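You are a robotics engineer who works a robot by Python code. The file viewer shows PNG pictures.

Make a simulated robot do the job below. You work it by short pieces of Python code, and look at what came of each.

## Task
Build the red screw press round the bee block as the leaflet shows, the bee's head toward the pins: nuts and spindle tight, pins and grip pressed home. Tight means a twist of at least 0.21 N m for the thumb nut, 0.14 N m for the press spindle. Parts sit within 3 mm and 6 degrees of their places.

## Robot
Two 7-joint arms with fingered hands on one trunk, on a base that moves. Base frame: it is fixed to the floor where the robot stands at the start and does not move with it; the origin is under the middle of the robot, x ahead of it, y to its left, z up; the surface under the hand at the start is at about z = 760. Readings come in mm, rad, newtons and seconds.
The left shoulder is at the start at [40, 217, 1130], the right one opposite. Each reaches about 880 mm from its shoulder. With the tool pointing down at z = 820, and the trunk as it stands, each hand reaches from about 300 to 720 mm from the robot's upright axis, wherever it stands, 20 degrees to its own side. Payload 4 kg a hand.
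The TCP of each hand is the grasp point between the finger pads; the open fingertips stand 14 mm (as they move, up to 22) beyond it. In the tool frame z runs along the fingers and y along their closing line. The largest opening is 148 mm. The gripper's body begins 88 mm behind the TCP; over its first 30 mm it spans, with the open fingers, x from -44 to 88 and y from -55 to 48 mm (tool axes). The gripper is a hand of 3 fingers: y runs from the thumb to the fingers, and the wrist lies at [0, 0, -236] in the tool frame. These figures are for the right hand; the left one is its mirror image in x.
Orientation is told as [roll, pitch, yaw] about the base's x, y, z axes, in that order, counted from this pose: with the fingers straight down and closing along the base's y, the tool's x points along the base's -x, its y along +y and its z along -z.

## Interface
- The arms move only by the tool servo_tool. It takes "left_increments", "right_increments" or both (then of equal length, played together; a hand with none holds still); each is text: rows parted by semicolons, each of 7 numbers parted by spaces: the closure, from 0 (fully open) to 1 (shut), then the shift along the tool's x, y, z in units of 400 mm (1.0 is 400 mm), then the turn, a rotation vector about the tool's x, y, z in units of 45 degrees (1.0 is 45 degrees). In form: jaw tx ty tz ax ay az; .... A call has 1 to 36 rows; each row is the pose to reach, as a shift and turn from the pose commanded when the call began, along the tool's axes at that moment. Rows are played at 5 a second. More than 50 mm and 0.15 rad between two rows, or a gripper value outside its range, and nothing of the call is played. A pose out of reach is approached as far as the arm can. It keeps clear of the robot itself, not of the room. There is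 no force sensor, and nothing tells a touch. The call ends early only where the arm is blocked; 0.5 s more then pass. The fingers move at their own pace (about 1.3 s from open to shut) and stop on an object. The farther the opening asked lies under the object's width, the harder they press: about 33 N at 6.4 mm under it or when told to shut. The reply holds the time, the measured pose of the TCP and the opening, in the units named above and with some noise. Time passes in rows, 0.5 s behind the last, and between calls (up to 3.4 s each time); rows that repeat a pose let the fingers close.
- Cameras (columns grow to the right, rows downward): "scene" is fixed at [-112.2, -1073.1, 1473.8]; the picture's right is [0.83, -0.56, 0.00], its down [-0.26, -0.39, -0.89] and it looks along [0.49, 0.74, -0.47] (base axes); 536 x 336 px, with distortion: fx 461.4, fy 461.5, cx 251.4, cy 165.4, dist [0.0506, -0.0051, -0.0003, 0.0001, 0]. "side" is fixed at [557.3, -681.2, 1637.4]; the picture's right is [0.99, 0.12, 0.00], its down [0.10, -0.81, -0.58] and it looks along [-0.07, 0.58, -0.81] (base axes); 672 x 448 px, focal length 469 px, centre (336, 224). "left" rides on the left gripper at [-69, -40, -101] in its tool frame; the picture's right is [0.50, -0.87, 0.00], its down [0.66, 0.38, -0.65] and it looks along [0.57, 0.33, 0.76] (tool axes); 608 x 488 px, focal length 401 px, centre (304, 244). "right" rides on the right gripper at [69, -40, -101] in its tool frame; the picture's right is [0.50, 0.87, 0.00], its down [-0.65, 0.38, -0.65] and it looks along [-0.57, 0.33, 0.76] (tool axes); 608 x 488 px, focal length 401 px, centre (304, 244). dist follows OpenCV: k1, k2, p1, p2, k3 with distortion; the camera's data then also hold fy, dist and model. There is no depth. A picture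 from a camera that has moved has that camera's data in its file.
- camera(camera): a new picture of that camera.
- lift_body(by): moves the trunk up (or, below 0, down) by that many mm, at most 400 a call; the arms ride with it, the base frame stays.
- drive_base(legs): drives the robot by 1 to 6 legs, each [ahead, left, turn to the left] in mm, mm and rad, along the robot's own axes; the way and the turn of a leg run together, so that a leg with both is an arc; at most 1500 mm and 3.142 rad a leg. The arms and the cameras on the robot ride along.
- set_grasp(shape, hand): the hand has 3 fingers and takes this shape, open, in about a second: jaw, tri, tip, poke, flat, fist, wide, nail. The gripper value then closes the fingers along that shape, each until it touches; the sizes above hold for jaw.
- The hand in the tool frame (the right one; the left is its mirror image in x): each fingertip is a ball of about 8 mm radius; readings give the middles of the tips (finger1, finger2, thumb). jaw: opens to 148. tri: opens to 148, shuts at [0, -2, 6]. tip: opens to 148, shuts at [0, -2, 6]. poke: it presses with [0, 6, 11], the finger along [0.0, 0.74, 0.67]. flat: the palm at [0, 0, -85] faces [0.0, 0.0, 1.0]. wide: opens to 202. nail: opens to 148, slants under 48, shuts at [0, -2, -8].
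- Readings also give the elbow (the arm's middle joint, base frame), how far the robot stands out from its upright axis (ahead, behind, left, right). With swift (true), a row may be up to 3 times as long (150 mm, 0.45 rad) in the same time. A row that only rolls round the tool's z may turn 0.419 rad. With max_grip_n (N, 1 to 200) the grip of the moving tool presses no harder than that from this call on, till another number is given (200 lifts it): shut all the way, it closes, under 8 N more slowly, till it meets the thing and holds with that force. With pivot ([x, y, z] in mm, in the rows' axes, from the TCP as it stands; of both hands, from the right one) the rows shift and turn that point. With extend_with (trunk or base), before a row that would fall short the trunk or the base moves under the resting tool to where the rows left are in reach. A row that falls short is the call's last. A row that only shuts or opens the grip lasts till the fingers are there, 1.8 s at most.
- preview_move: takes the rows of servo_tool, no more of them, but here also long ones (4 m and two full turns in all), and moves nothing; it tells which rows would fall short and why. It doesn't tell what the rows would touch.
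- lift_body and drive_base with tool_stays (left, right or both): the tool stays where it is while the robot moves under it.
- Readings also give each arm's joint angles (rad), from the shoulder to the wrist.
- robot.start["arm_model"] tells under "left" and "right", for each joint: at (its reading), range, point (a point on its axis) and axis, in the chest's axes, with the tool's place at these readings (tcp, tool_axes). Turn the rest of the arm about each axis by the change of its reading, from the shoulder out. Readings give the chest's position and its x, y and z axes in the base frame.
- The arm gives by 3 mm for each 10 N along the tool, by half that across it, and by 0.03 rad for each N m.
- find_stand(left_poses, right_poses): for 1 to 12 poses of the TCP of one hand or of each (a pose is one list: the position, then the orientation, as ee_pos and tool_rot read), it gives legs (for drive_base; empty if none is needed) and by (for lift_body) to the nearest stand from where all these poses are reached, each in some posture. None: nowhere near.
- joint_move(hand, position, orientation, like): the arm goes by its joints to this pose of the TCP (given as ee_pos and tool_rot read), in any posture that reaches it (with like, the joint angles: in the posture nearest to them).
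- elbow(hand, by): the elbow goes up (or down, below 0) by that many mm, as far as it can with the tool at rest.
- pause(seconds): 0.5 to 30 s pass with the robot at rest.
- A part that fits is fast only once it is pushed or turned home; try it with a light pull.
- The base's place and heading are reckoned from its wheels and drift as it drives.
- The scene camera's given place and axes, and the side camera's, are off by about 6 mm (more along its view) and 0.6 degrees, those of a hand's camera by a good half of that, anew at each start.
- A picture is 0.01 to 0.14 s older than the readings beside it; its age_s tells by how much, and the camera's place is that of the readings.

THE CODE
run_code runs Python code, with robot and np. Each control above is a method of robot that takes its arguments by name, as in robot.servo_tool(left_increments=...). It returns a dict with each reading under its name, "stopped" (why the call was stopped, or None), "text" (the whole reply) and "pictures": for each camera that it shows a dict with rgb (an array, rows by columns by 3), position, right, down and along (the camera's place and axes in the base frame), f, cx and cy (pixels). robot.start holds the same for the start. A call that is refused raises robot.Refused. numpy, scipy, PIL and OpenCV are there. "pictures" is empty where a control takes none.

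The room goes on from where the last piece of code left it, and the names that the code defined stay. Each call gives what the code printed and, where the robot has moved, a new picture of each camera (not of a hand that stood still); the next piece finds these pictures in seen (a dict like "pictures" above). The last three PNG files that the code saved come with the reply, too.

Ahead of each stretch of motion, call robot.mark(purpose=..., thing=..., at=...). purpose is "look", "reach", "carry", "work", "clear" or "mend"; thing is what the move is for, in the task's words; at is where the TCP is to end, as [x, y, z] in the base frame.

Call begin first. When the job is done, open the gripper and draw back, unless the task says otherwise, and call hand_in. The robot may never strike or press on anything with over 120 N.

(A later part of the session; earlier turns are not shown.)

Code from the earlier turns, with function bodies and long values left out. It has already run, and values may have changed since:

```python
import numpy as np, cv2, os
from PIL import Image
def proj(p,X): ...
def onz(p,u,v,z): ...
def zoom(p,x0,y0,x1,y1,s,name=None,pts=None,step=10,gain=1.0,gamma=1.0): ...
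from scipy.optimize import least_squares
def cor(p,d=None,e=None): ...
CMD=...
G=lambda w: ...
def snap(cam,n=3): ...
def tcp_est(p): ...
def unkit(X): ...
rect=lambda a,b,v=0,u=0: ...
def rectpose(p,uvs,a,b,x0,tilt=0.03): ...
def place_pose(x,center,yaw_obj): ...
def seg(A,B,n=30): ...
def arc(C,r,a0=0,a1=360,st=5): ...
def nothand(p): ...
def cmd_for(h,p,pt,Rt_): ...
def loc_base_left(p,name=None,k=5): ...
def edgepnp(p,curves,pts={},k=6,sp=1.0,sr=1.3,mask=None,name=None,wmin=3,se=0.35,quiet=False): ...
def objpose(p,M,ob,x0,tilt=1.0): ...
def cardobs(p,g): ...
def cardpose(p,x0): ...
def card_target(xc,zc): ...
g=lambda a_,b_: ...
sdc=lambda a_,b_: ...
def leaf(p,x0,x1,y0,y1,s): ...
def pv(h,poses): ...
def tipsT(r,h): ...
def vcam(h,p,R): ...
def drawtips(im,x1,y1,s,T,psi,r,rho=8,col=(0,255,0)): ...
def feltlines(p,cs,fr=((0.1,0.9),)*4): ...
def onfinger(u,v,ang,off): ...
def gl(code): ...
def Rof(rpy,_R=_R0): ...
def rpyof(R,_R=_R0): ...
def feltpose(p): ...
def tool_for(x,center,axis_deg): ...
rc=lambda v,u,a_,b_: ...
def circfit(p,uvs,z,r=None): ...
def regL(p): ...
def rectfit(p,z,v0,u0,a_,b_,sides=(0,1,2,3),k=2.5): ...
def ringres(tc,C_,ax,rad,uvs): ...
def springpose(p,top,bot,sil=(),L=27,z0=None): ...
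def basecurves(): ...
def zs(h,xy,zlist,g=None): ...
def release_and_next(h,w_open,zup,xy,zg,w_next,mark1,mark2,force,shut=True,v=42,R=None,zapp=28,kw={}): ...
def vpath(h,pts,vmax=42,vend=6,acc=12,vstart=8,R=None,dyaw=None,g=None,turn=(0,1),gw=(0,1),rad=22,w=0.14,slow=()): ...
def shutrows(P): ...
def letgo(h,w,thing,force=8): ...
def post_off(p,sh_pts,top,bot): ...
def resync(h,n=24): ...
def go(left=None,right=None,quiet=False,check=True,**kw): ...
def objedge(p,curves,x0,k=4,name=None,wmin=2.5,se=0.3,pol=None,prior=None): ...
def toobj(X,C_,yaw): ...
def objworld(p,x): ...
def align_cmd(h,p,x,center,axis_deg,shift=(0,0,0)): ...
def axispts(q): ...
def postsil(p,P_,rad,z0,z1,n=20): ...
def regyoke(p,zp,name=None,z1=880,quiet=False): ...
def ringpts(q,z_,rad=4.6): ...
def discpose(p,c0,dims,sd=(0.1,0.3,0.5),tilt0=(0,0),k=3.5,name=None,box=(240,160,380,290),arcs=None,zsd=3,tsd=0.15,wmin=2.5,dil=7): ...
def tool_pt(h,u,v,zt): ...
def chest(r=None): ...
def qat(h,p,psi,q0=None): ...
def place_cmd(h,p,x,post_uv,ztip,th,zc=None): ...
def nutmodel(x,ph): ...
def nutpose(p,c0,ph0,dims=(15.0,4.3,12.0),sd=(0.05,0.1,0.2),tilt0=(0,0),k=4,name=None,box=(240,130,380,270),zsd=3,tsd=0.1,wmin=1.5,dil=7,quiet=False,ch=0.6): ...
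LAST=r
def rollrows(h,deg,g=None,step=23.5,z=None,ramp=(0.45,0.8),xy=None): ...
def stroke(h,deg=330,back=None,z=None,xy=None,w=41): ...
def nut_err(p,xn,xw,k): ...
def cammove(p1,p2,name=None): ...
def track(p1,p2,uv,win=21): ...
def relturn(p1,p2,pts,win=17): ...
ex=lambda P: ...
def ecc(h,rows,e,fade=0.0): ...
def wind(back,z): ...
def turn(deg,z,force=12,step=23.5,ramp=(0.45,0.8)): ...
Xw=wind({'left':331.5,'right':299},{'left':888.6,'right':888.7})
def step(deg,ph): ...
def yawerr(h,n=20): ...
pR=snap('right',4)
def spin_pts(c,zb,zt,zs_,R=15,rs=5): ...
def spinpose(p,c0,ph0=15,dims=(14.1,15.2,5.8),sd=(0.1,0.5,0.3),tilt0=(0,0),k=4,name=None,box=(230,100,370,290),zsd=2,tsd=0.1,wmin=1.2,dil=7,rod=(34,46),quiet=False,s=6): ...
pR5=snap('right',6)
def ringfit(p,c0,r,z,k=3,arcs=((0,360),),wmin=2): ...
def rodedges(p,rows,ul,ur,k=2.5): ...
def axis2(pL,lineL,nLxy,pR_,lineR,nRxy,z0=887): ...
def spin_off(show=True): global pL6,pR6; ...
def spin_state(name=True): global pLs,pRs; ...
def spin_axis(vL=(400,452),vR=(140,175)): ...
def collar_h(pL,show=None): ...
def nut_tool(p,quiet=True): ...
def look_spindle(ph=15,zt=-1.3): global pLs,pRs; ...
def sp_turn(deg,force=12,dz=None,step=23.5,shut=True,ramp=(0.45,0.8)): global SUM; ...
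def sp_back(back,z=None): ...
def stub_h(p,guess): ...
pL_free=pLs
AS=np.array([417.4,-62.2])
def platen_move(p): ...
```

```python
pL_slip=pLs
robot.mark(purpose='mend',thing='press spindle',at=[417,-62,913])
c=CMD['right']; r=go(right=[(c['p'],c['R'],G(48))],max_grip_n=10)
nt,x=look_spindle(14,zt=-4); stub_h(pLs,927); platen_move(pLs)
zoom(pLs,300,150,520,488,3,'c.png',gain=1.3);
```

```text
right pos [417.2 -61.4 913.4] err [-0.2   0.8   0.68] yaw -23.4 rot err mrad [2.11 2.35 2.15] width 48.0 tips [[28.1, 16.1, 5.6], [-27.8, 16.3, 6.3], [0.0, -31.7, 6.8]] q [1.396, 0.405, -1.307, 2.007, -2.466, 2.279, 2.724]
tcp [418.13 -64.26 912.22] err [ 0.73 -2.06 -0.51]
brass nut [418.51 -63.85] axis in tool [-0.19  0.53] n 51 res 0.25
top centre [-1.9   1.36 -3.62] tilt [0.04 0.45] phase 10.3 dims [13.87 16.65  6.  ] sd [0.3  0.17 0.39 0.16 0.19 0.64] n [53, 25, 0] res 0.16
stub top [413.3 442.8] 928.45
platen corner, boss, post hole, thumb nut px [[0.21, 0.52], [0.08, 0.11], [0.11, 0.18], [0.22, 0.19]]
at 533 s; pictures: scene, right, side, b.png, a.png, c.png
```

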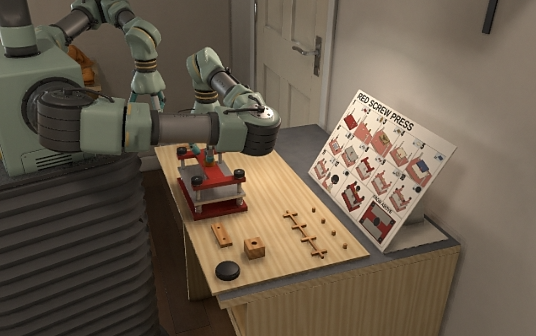

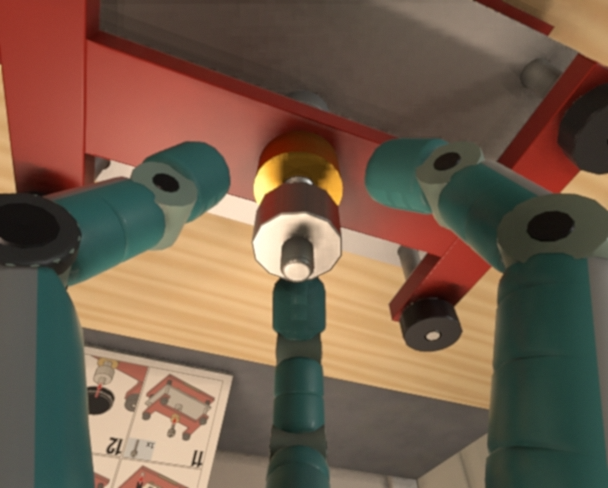

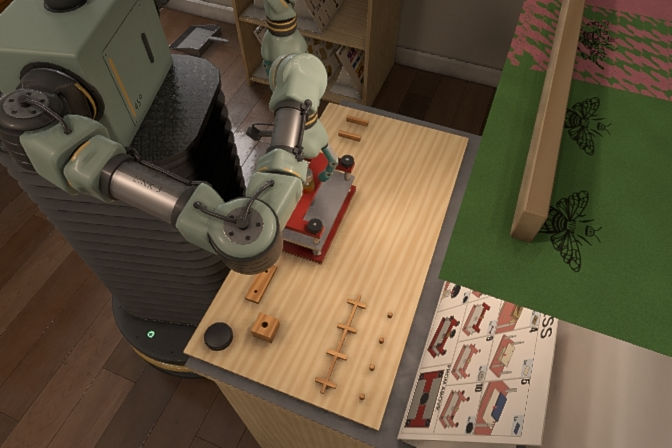

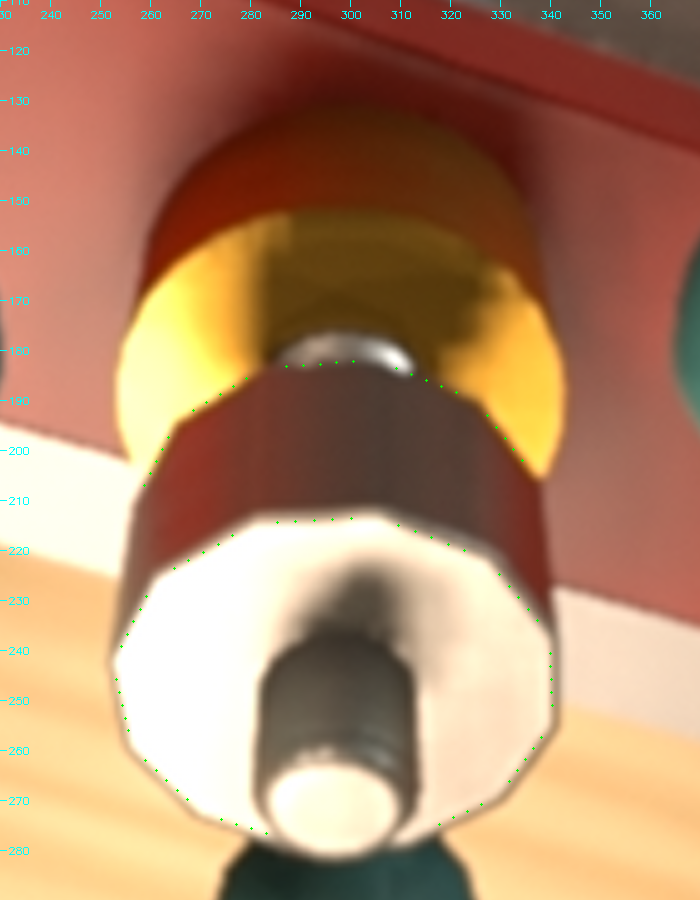

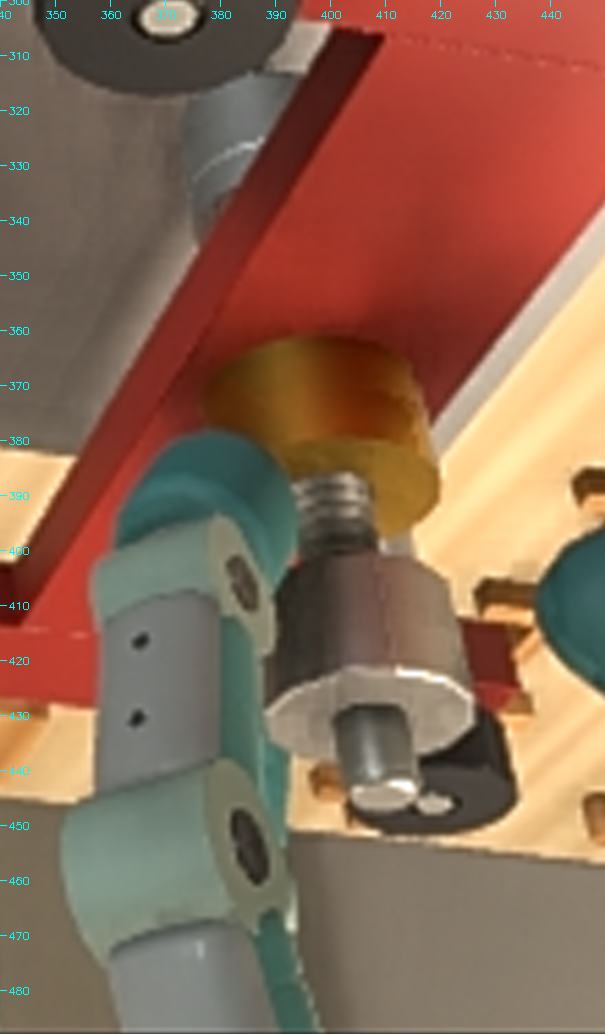

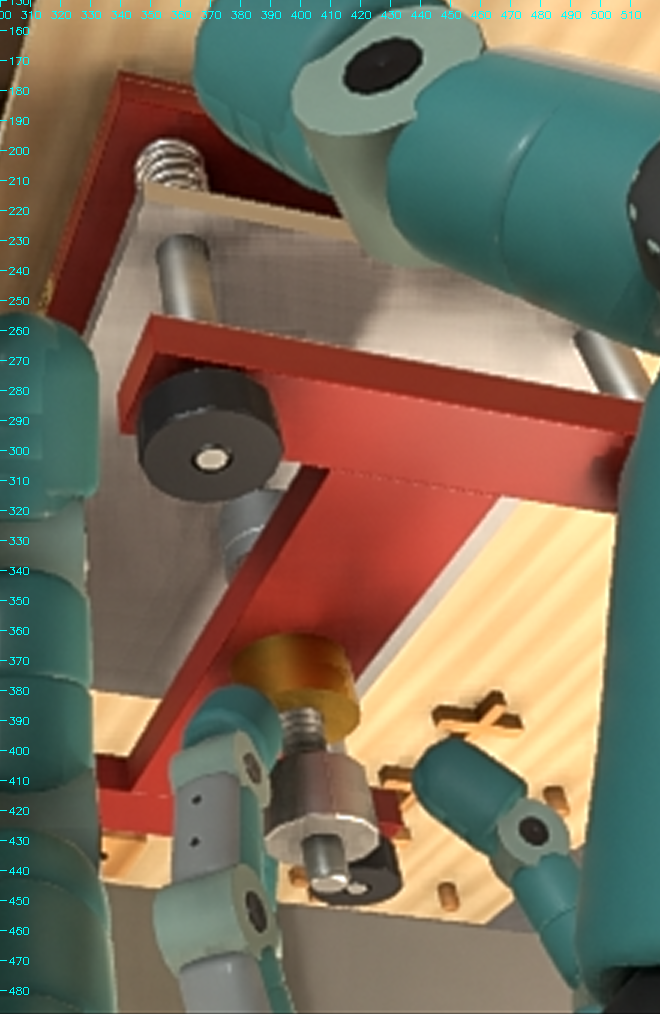

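```python
def rot180(im): return np.ascontiguousarray(im[::-1,::-1])
a=zoom(pR5,130,335,375,488,4.5,None,step=0,gain=1.25); Image.fromarray(rot180(a)).save('a.png')
a=zoom(pRs,80,340,240,488,6,None,step=0,gain=1.3); Image.fromarray(rot180(a)).save('b.png')
pics=[k for k,v in globals().items() if isinstance(v,dict) and 'rgb' in v and 'position' in v]
LP=np.array([700,-330,880.])
out=[]
for k in pics:
    p=globals()[k]
    try:
        d=LP-np.array(p['position']); 
        if d@np.array(p['along'])>0:
            uv=proj(p,LP[None])[0]
            if 0<uv[0]<608 and 0<uv[1]<488: out.append((round(float(d@np.array(p['along']))),k,p.get('cam'),uv.round().tolist()))
    except Exception as e: pass
print(sorted(out)[:20])
```

```text
[(231, 'L27', 'left', [559.0, 488.0]), (334, 'R64', 'right', [378.0, 487.0]), (337, 'R63', 'right', [377.0, 482.0]), (349, 'R62', 'right', [374.0, 463.0]), (421, 'p', 'right', [159.0, 444.0]), (426, 'pR6', 'right', [160.0, 437.0]), (430, 'pR5', 'right', [160.0, 435.0]), (809, 'SD1', 'side', [443.0, 322.0]), (809, 'SD2', 'side', [443.0, 322.0]), (809, 'SD3', 'side', [443.0, 322.0]), (809, 'SD4', 'side', [443.0, 322.0]), (809, 'SD5', 'side', [443.0, 322.0]), (809, 'sd', 'side', [443.0, 322.0]), (812, 'qd', 'side', [444.0, 318.0]), (1223, 'SC2', 'scene', [350.0, 176.0]), (1223, 'SC4', 'scene', [350.0, 176.0]), (1223, 'SC5', 'scene', [350.0, 176.0]), (1223, 'sc', 'scene', [350.0, 176.0]), (1225, 'qc', 'scene', [352.0, 174.0]), (1225, 'qs', 'scene', [352.0, 174.0])]
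at 533 s; pictures: a.png, b.png
```

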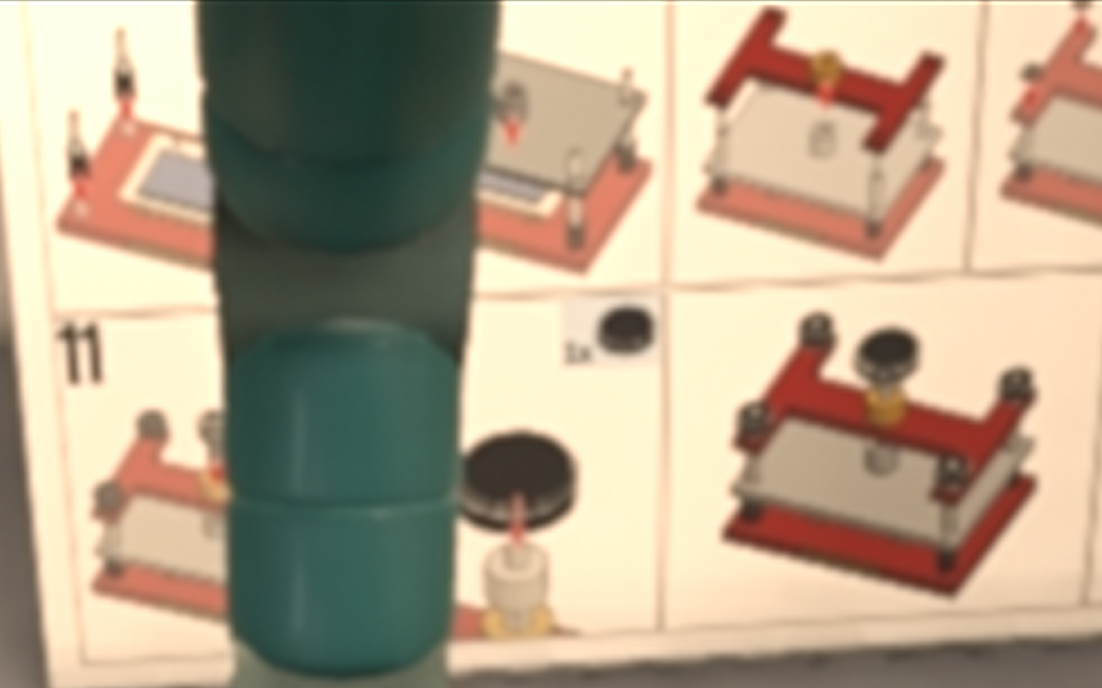

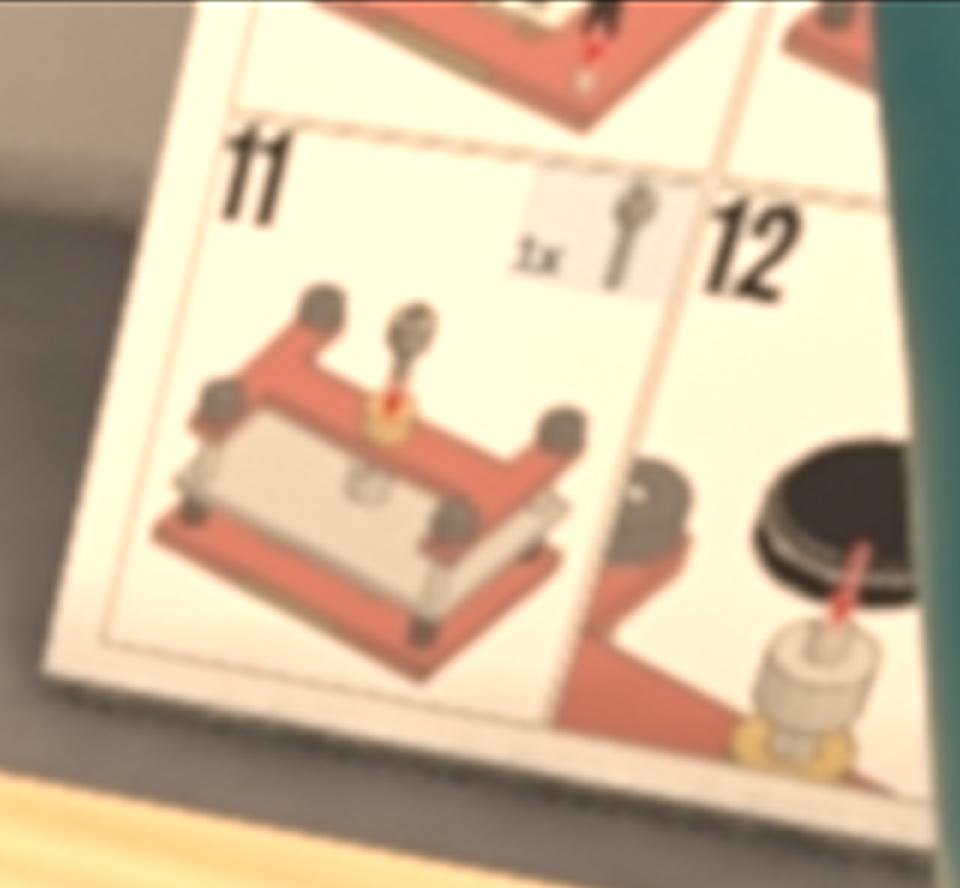

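```python
robot.mark(purpose='mend',thing='press spindle',at=[417,-62,915])
c=CMD['right']
rows=rollrows('right',34.7,z=914.2,xy=AS,g=G(42),step=18,ramp=())
print(len(rows))
r=go(right=rows,max_grip_n=14)
nt,x=look_spindle(15,zt=-2); P0=yawerr('right',4)
```

```text
2
right pos [416.2 -62.5 913.9] err [-1.2 -0.3 -0.3] yaw 11.2 rot err mrad [0.4  3.14 0.52] width 38.8 tips [[22.9, 13.8, 5.4], [-22.1, 13.0, 5.5], [0.6, -27.6, 5.3]] q [1.473, 0.417, -1.4, 2.005, -2.339, 2.142, 2.213]
tcp [417.21 -62.51 913.6 ] err [-0.19 -0.31 -0.6 ]
brass nut [417.91 -62.78] axis in tool [-0.63 -0.39] n 44 res 0.22
top centre [-1.73  0.49 -2.48] tilt [0.32 0.04] phase 15.4 dims [14.22 15.74  6.  ] sd [0.3  0.16 0.39 0.18 0.2  0.65] n [45, 25, 0] res 0.15
right rot err [-0.72  4.31 -0.67] raw [-0.31  1.41 -0.3 ] pos [-0.19 -0.31 -0.6 ]
at 534 s; pictures: scene, right, side, b.png, a.png
```

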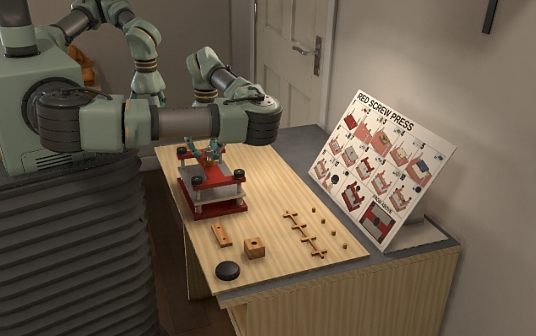

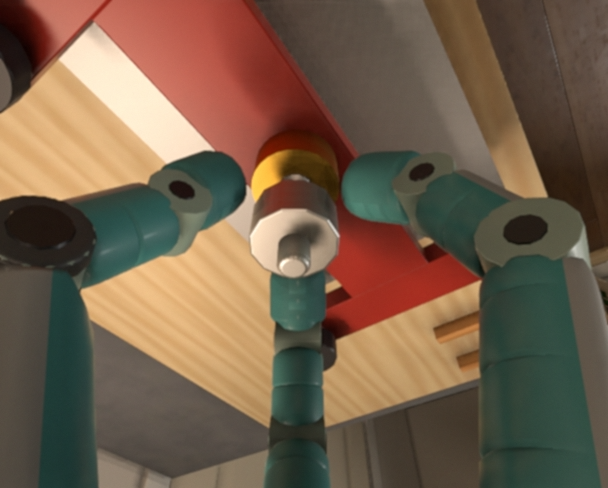

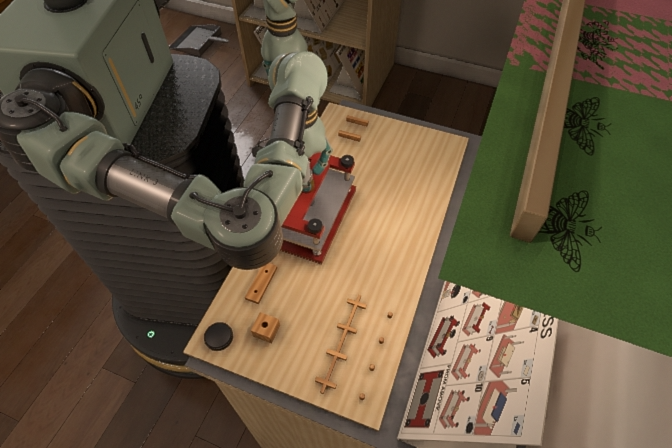

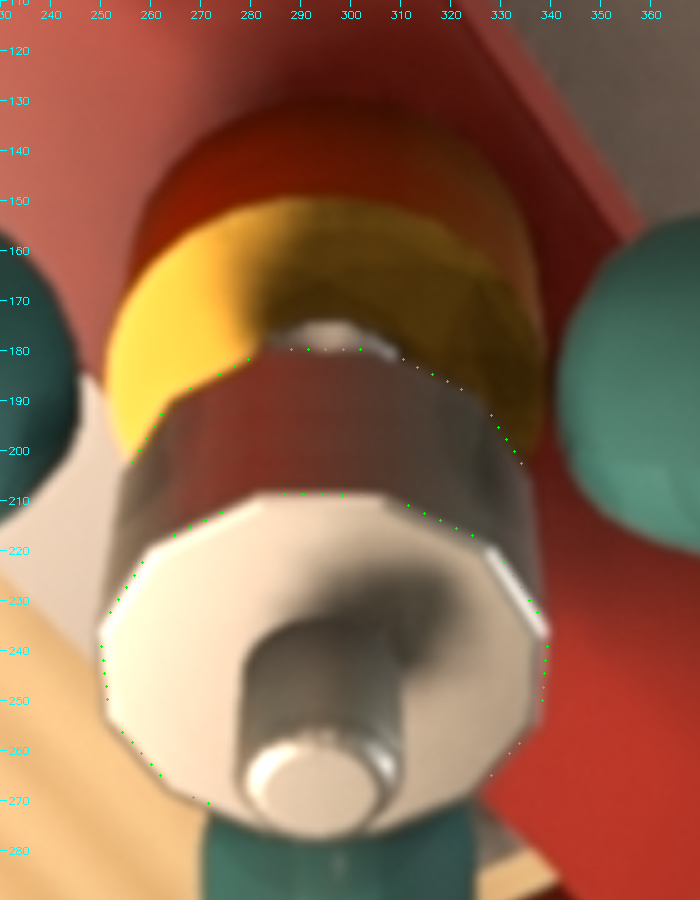

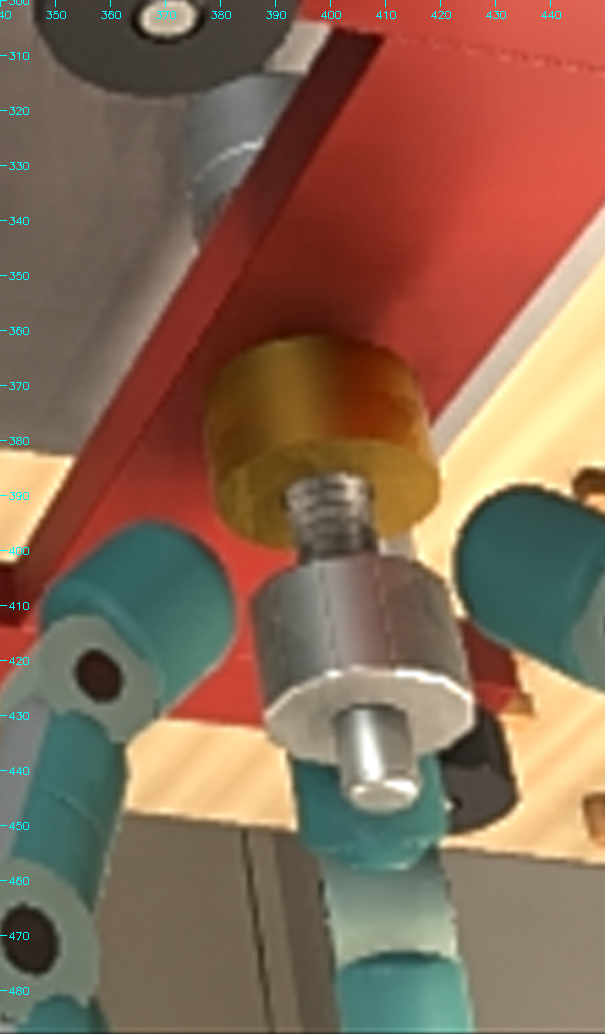

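```python
c=CMD['right']; p1=c['p']+[1.1,-0.6,0]
robot.mark(purpose='work',thing='press spindle',at=np.round(p1).tolist())
r=go(right=[(p1,c['R'],c['g']),(p1,c['R'],1.0)],max_grip_n=14)
P1=yawerr('right',4); x1=spinpose(P1,[-0.6,1.0,-2.4],ph0=15,rod=None,tsd=0.005,zsd=0.5,k=3,dims=(14.15,15.7,6.0),sd=(0.1,0.3,0.2))
r=go(right=rollrows('right',-12,step=6,ramp=()),max_grip_n=14)
P2=yawerr('right',4); x2=spinpose(P2,x1[:3],ph0=5,rod=None,tsd=0.005,zsd=0.5,k=3,dims=(14.15,15.7,6.0),sd=(0.1,0.3,0.2),name='b.png',box=(230,110,370,290),s=5)
```

```text
right pos [417.6 -62.9 912.5] err [-0.9 -0.1 -1.7] yaw 11.1 rot err mrad [ 0.4   3.14 -2.48] width 21.9 tips [[17.4, 10.1, 5.7], [-16.7, 8.5, 6.0], [0.4, -17.9, 5.5]] q [1.473, 0.419, -1.401, 2.002, -2.34, 2.14, 2.211]
right rot err [-1.53  2.58 -2.97] raw [-1.11 -0.32 -2.59] pos [ 0.91 -1.93 -1.04]
top centre [-0.56  2.1  -3.01] tilt [0.1  0.13] phase 14.8 dims [14.3  15.75  6.  ] sd [0.3  0.17 0.39 0.22 0.22 0.78] n [40, 13, 0] res 0.15
right pos [418.  -62.9 912.5] err [-0.5 -0.1 -1.7] yaw -0.6 rot err mrad [1.02 1.99 3.96] width 21.9 tips [[19.1, 6.9, 6.2], [-15.3, 11.5, 6.0], [0.4, -17.9, 5.5]] q [1.45, 0.415, -1.372, 2.002, -2.377, 2.182, 2.388]
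right rot err [-1.26  3.78  2.95] raw [-1.45  0.86  3.32] pos [ 1.65 -1.99 -1.81]
top centre [-0.5   1.82 -2.58] tilt [-0.27  0.06] phase 3.9 dims [13.97 16.22  6.  ] sd [0.3  0.17 0.4  0.22 0.23 0.85] n [41, 12, 0] res 0.22
at 536 s; pictures: scene, right, side, b.png
```

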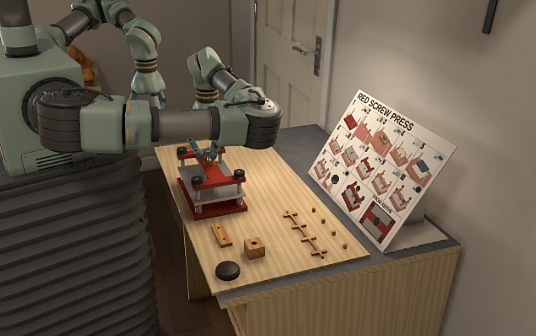

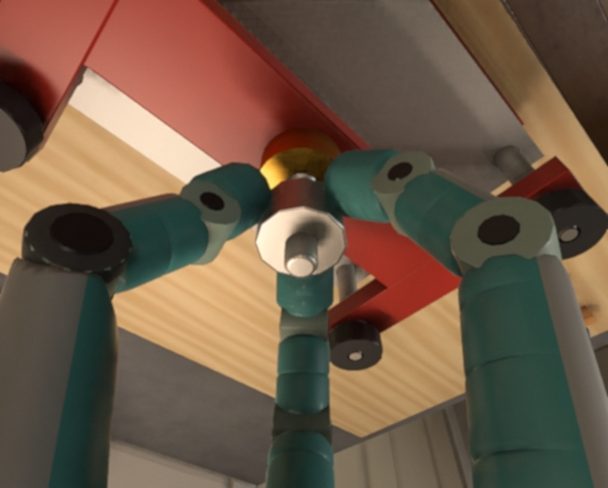

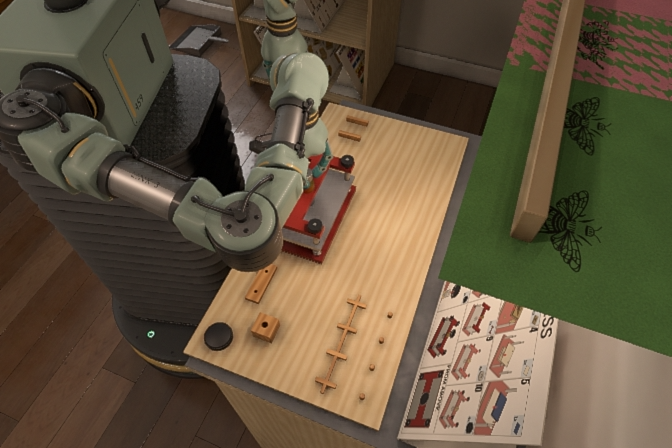

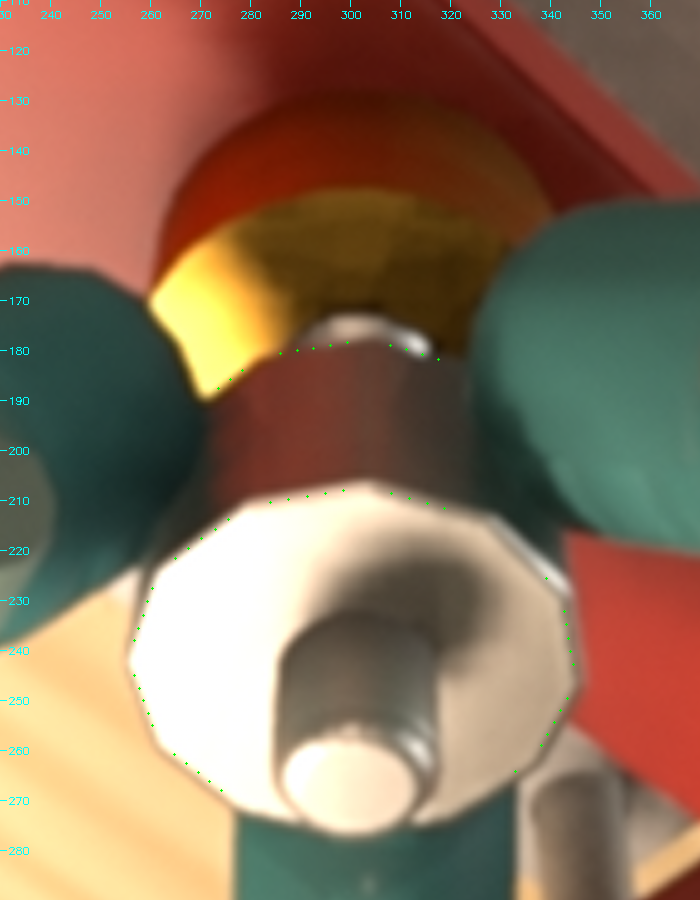

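```python
r=go(right=rollrows('right',-8,step=4,ramp=()),max_grip_n=14)
P3=yawerr('right',6); x3=spinpose(P3,x2[:3],ph0=-3,rod=None,tsd=0.005,zsd=0.5,k=3,dims=(14.15,15.7,6.0),sd=(0.1,0.3,0.2),name='a.png',box=(230,110,370,290),s=5); q7a=LAST['right_joint angles'][6]
letgo('right',46,'press spindle',force=10)
P4=yawerr('right',6); x4=spinpose(P4,x3[:3],ph0=-3,rod=None,tsd=0.005,zsd=0.5,k=3,dims=(14.15,15.7,6.0),sd=(0.1,0.3,0.2),name='b.png',box=(230,110,370,290),s=5)
print(q7a,LAST['right_joint angles'][6])
```

```text
right pos [417.7 -63.2 912.5] err [-0.8 -0.4 -1.7] yaw -8.2 rot err mrad [ 0.89  5.93 10.59] width 21.8 tips [[19.1, 6.9, 6.2], [-13.7, 11.6, 6.2], [0.4, -17.9, 5.5]] q [1.436, 0.412, -1.354, 1.998, -2.398, 2.211, 2.498]
right rot err [-0.68  7.81 12.05] raw [-1.26  4.94 12.42] pos [ 0.86 -1.55 -0.3 ]
top centre [-0.24  2.18 -2.93] tilt [-0.13 -0.01] phase 25.8 dims [14.22 15.88  6.  ] sd [0.3  0.17 0.39 0.24 0.23 0.84] n [35, 11, 0] res 0.11
right rot err [-0.19  6.39 -0.64] raw [-0.79  3.53 -0.27] pos [ 2.28 -3.04  0.02]
top centre [ 1.22  2.25 -2.78] tilt [-0.15  0.13] phase 25.6 dims [14.09 15.87  6.  ] sd [0.29 0.17 0.39 0.22 0.23 0.78] n [42, 18, 0] res 0.26
2.498 2.505
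at 539 s; pictures: scene, right, side, a.png, b.png
```

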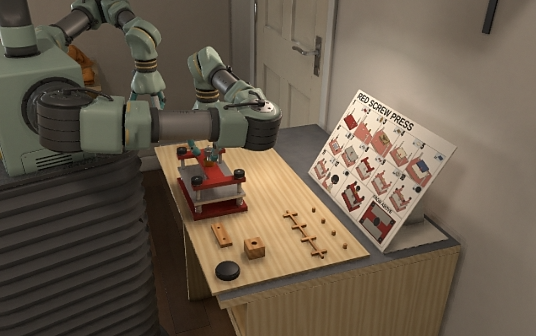

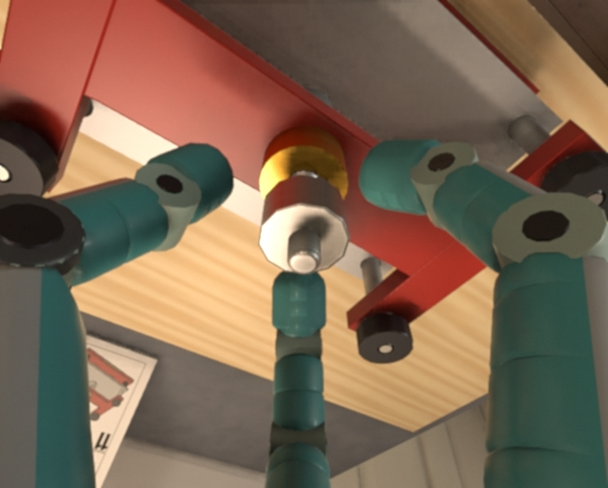

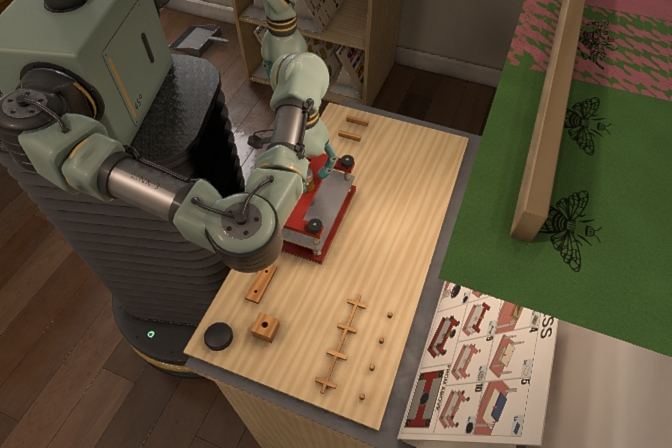

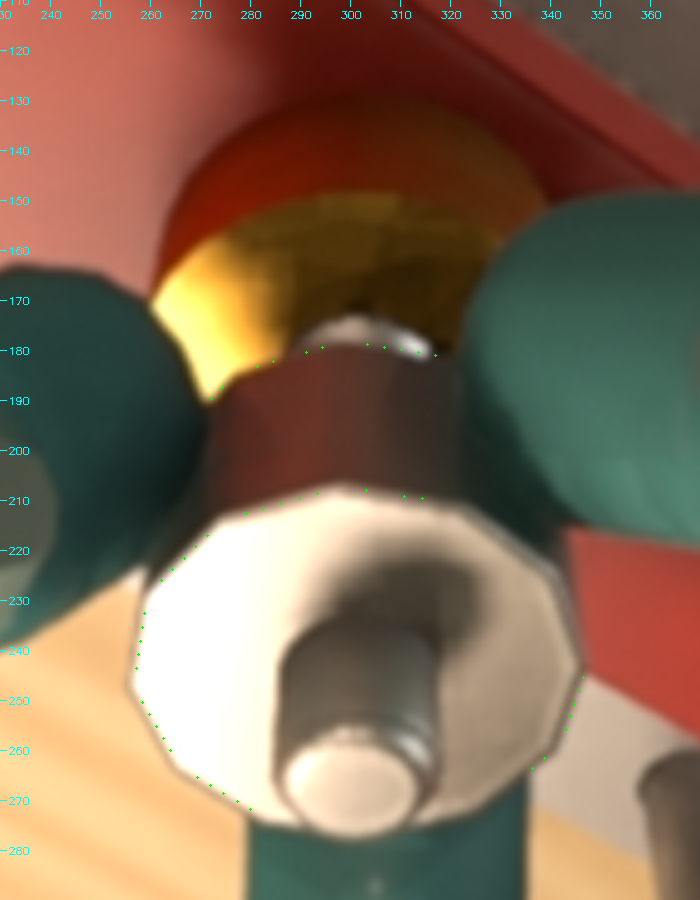

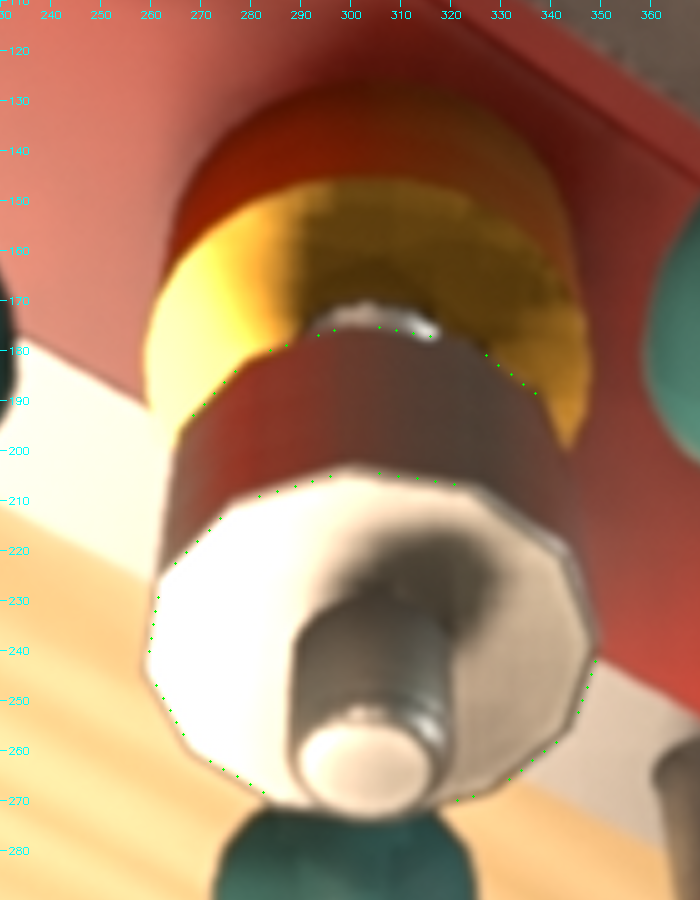

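```python
def cyl_pts(c,prof):
    a=np.radians(np.arange(0,360,10)); return np.vstack([np.c_[c[0]+r*np.cos(a),c[1]+r*np.sin(a),np.full(len(a),z)] for r,z in prof])
GP=np.array([290,-372.]); prof=[(26,768.9),(26,782)]
ims=[]
for p in (pR,Xw['right_pic']):
    q=cor(p); uv=proj(q,cyl_pts(GP,prof)); c=uv.mean(0).round()
    ims.append(zoom(p,c[0]-55,c[1]-50,c[0]+55,c[1]+50,7,None,uv,gain=2.2,gamma=0.8))
Image.fromarray(np.hstack(ims)).save('a.png')
ims=[]
for p in (snap('scene',8),snap('side',8),snap('left',6)):
    q=cor(p); uv=proj(q,cyl_pts(GP,prof)); c=uv.mean(0).round()
    ims.append(zoom(p,c[0]-25,c[1]-22,c[0]+25,c[1]+22,11,None,uv[::2],gain=2.0,gamma=0.8))
Image.fromarray(np.hstack(ims)).save('b.png')
```

```text
at 539 s; pictures: a.png, b.png
```

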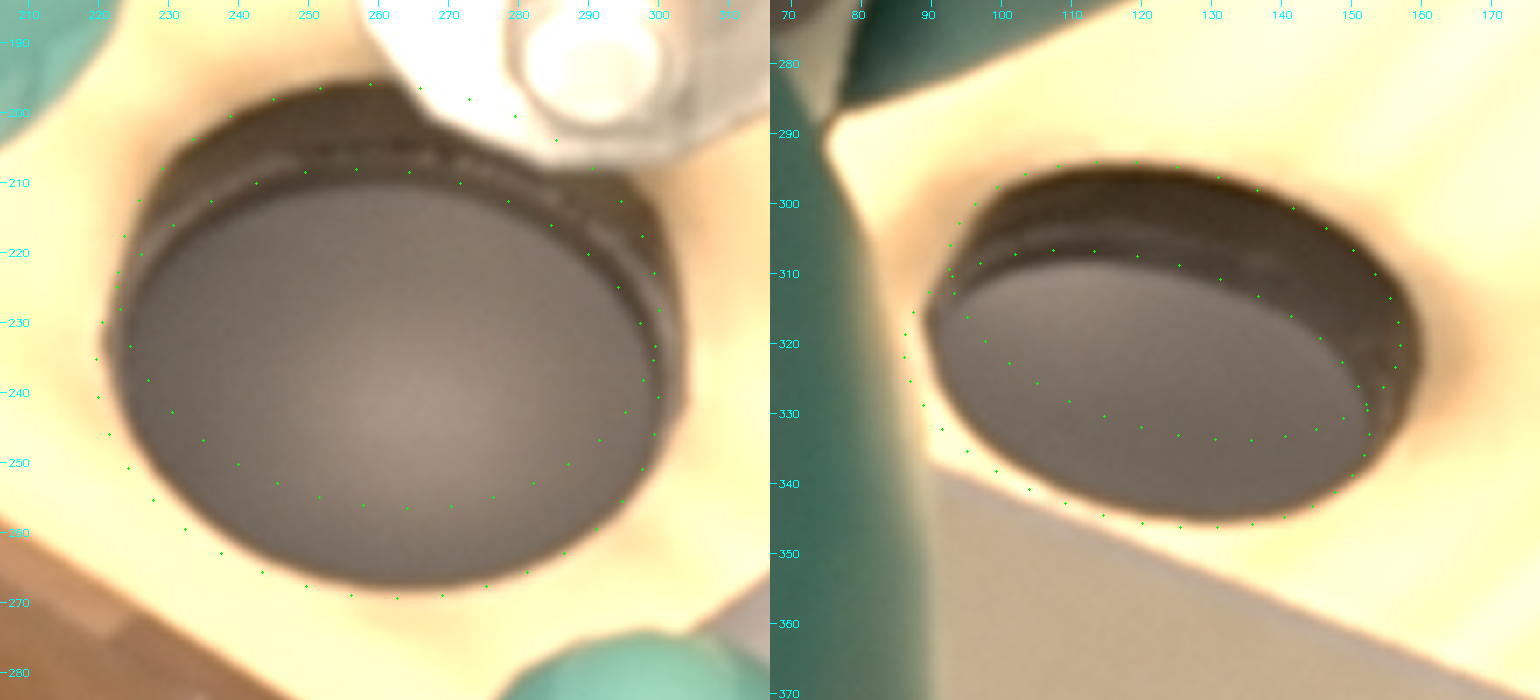

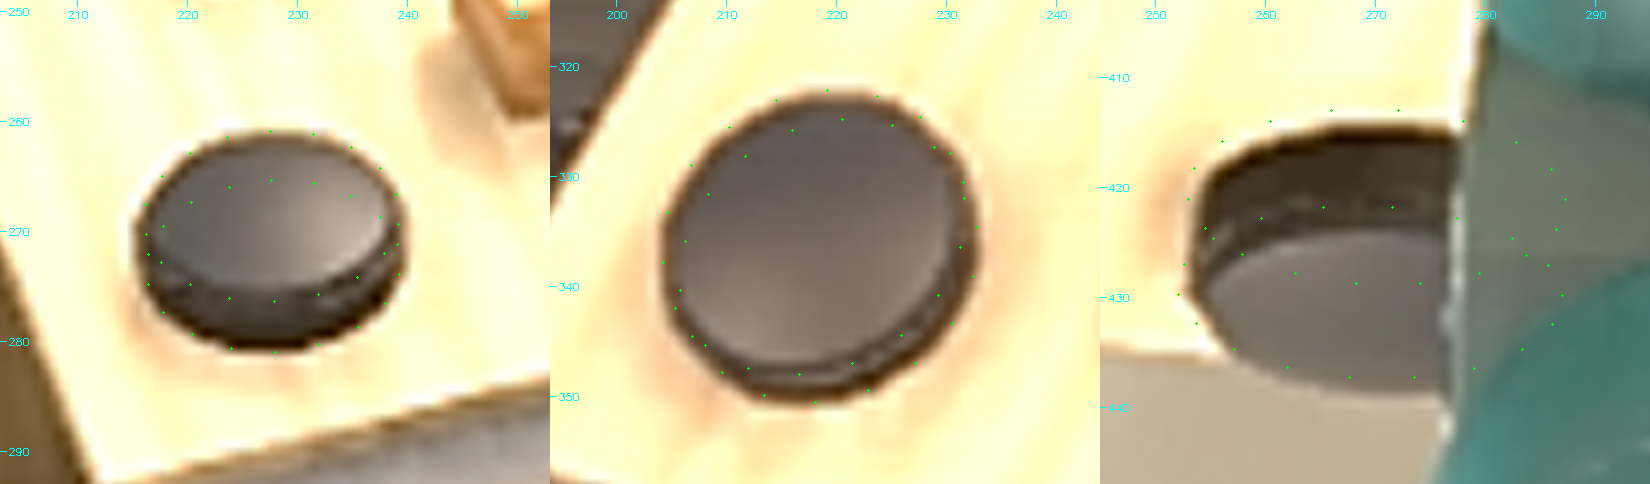

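```python
c=CMD['right']['p']; GP=np.array([289.5,-369.0])
Rr=vpath('right',[[c[0],c[1],955],[330,-275,940],[*GP,870],[*GP,815]],vmax=44,vend=6,vstart=8,acc=10,dyaw=28.8,g=G(74),turn=(0.1,0.9),gw=(0.1,0.7),rad=30)
print(len(Rr),[np.round(a[0]).tolist() for a in Rr])
robot.mark(purpose='reach',thing='grip',at=[290,-369,786])
r=go(right=Rr,max_grip_n=14)
pG=snap('right',6); zoom(pG,200,80,400,280,5,'a.png',gain=1.8,gamma=0.8); print(tcp_est(pG)[0]-CMD['right']['p'])
```

```text
13 [[418.0, -63.0, 927.0], [417.0, -67.0, 949.0], [404.0, -97.0, 953.0], [388.0, -136.0, 950.0], [371.0, -176.0, 947.0], [354.0, -217.0, 944.0], [337.0, -257.0, 941.0], [321.0, -295.0, 925.0], [307.0, -328.0, 900.0], [294.0, -358.0, 876.0], [290.0, -369.0, 847.0], [290.0, -369.0, 826.0], [290.0, -369.0, 815.0]]
right pos [ 290.8 -369.5  816.2] err [ 1.3 -0.5  1.2] yaw 19.9 rot err mrad [ 2.56 -1.2  -1.06] width 73.4 tips [[39.0, 22.2, 6.1], [-39.5, 22.1, 5.6], [-0.1, -45.2, 6.0]] q [1.131, 1.449, -1.457, 2.391, -2.349, 1.663, 1.688]
[ 2.68 -0.58 -1.33]
at 543 s; pictures: scene, right, side, a.png
```

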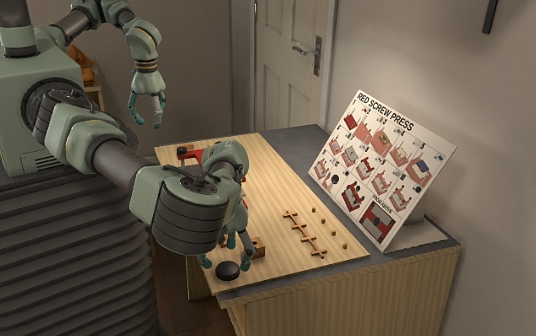

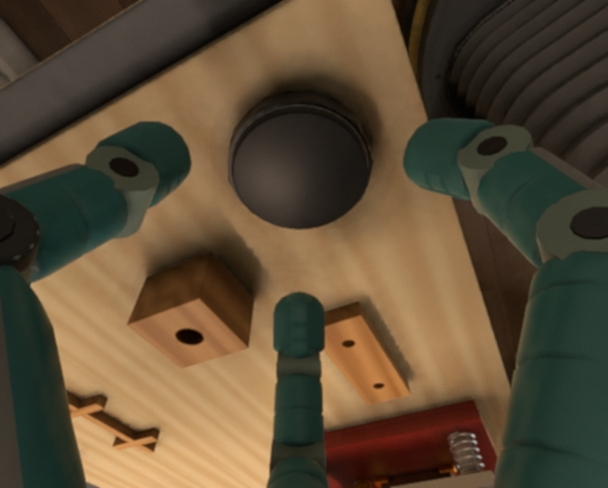

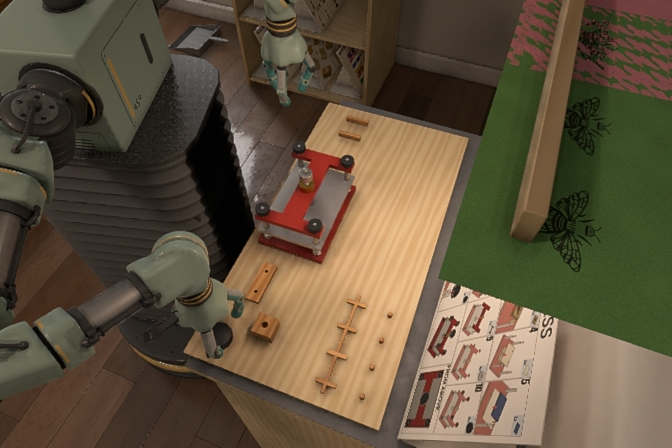

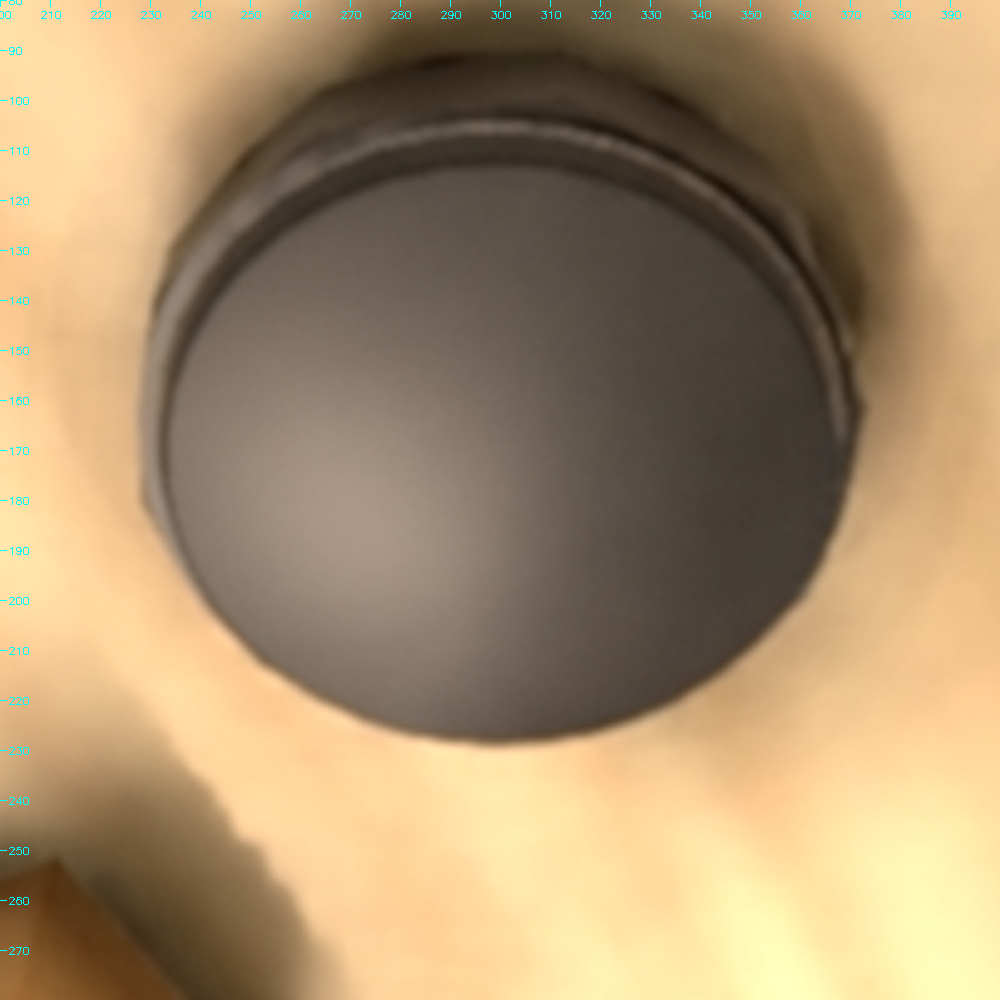

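```python
qG=cor(pG); Tt,Rt=tcp_est(pG)
for z in (781,782.5,784):
    c0=onz(qG,300.5,167,z)[:2]; xg,uvg=ringfit(pG,c0,25.5,z,k=4,wmin=1.0)
for z,pts in ((768.9,[(311.5,91),(265,97.5),(234,129)]),(779,[(372.5,161),(228.3,179),(358.5,122)])):
    P=np.array([onz(qG,u,v,z) for u,v in pts]); xg,_=ringfit(pG,onz(qG,300.5,167,783)[:2],25.5,783,k=4,wmin=1.0); d=P[:,:2]-xg[:2]
    print(z,np.linalg.norm(d,axis=1),np.degrees(np.arctan2(d[:,1],d[:,0]))%30)
for p,g0 in ((pR,None),(Xw['right_pic'],None)):
    for z in (782,784): print(z,ringfit(p,[290,-370.5],25.2,z,k=3,wmin=1.0)[0])
print(Tt)
```

```text
ring [ 289.34 -371.53   26.37] n 37 res 0.26
ring [ 288.91 -372.25   26.23] n 61 res 0.31
ring [ 287.69 -373.97   26.32] n 46 res 0.64
ring [ 287.55 -373.71   26.16] n 32 res 0.52
768.9 [23.12 23.85 26.09] [ 9.25 20.73  0.49]
ring [ 287.55 -373.71   26.16] n 32 res 0.52
779 [26.81 28.09 25.72] [21.36  3.92 27.61]
ring [ 289.92 -373.11   24.72] n 57 res 0.19
782 [ 289.92 -373.11   24.72]
ring [ 291.53 -372.63   24.47] n 56 res 0.14
784 [ 291.53 -372.63   24.47]
ring [ 291.77 -372.19   24.59] n 65 res 0.13
782 [ 291.77 -372.19   24.59]
ring [ 291.94 -369.2    24.36] n 65 res 0.12
784 [ 291.94 -369.2    24.36]
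[ 292.18 -369.58  813.67]
at 543 s; pictures: none, as the robot has not moved
```

```python
pts=np.array([(300,113),(233.6,170),(300,228.8),(368.6,170),(250,210.5),(350,210.8)])
for z in (780,781,782,783,784):
    P=np.array([onz(qG,u,v,z) for u,v in pts]); s=least_squares(lambda x:np.linalg.norm(P[:,:2]-x[:2],axis=1)-x[2],[291,-372,25]); 
    xg,uvg=ringfit(pG,s.x[:2],s.x[2],z,k=2,wmin=1.0)
    Pb=np.array([onz(qG,u,v,768.9) for u,v in [(311.5,91),(265,97.5),(234,129)]]); d=Pb[:,:2]-xg[:2]
    Pt_=np.array([onz(qG,u,v,z-4) for u,v in [(372.5,161),(228.3,179),(358.5,122)]]); d2=Pt_[:,:2]-xg[:2]
    print(z,s.x,np.linalg.norm(d,axis=1),np.degrees(np.arctan2(d[:,1],d[:,0]))%30,np.linalg.norm(d2,axis=1),np.degrees(np.arctan2(d2[:,1],d2[:,0]))%30)
zoom(pG,200,80,400,280,5,'a.png',uvg,gain=2.5,gamma=0.8);
```

```text
ring [ 291.3  -369.4    24.93] n 58 res 0.2
780 [ 290.9  -369.25   25.16] [28.77 28.86 28.42] [11.16 14.75 19.5 ] [27.87 27.97 28.98] [29.66 25.92  3.85]
ring [ 290.9  -369.86   24.74] n 58 res 0.2
781 [ 290.5  -369.71   24.97] [28.16 28.31 28.13] [11.   15.29 20.58] [27.66 27.77 28.76] [29.63 25.96  3.82]
ring [ 290.5  -370.32   24.55] n 58 res 0.2
782 [ 290.1  -370.17   24.78] [27.56 27.77 27.85] [10.83 15.85 21.68] [27.46 27.56 28.53] [29.59 25.99  3.79]
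ring [ 290.1  -370.77   24.36] n 58 res 0.2
783 [ 289.7  -370.63   24.58] [26.96 27.23 27.57] [10.65 16.44 22.81] [27.25 27.36 28.3 ] [29.55 26.03  3.77]
ring [ 289.7  -371.23   24.17] n 58 res 0.2
784 [ 289.31 -371.09   24.39] [26.35 26.69 27.31] [10.46 17.04 23.96] [27.04 27.15 28.07] [29.51 26.07  3.74]
at 543 s; pictures: a.png
```

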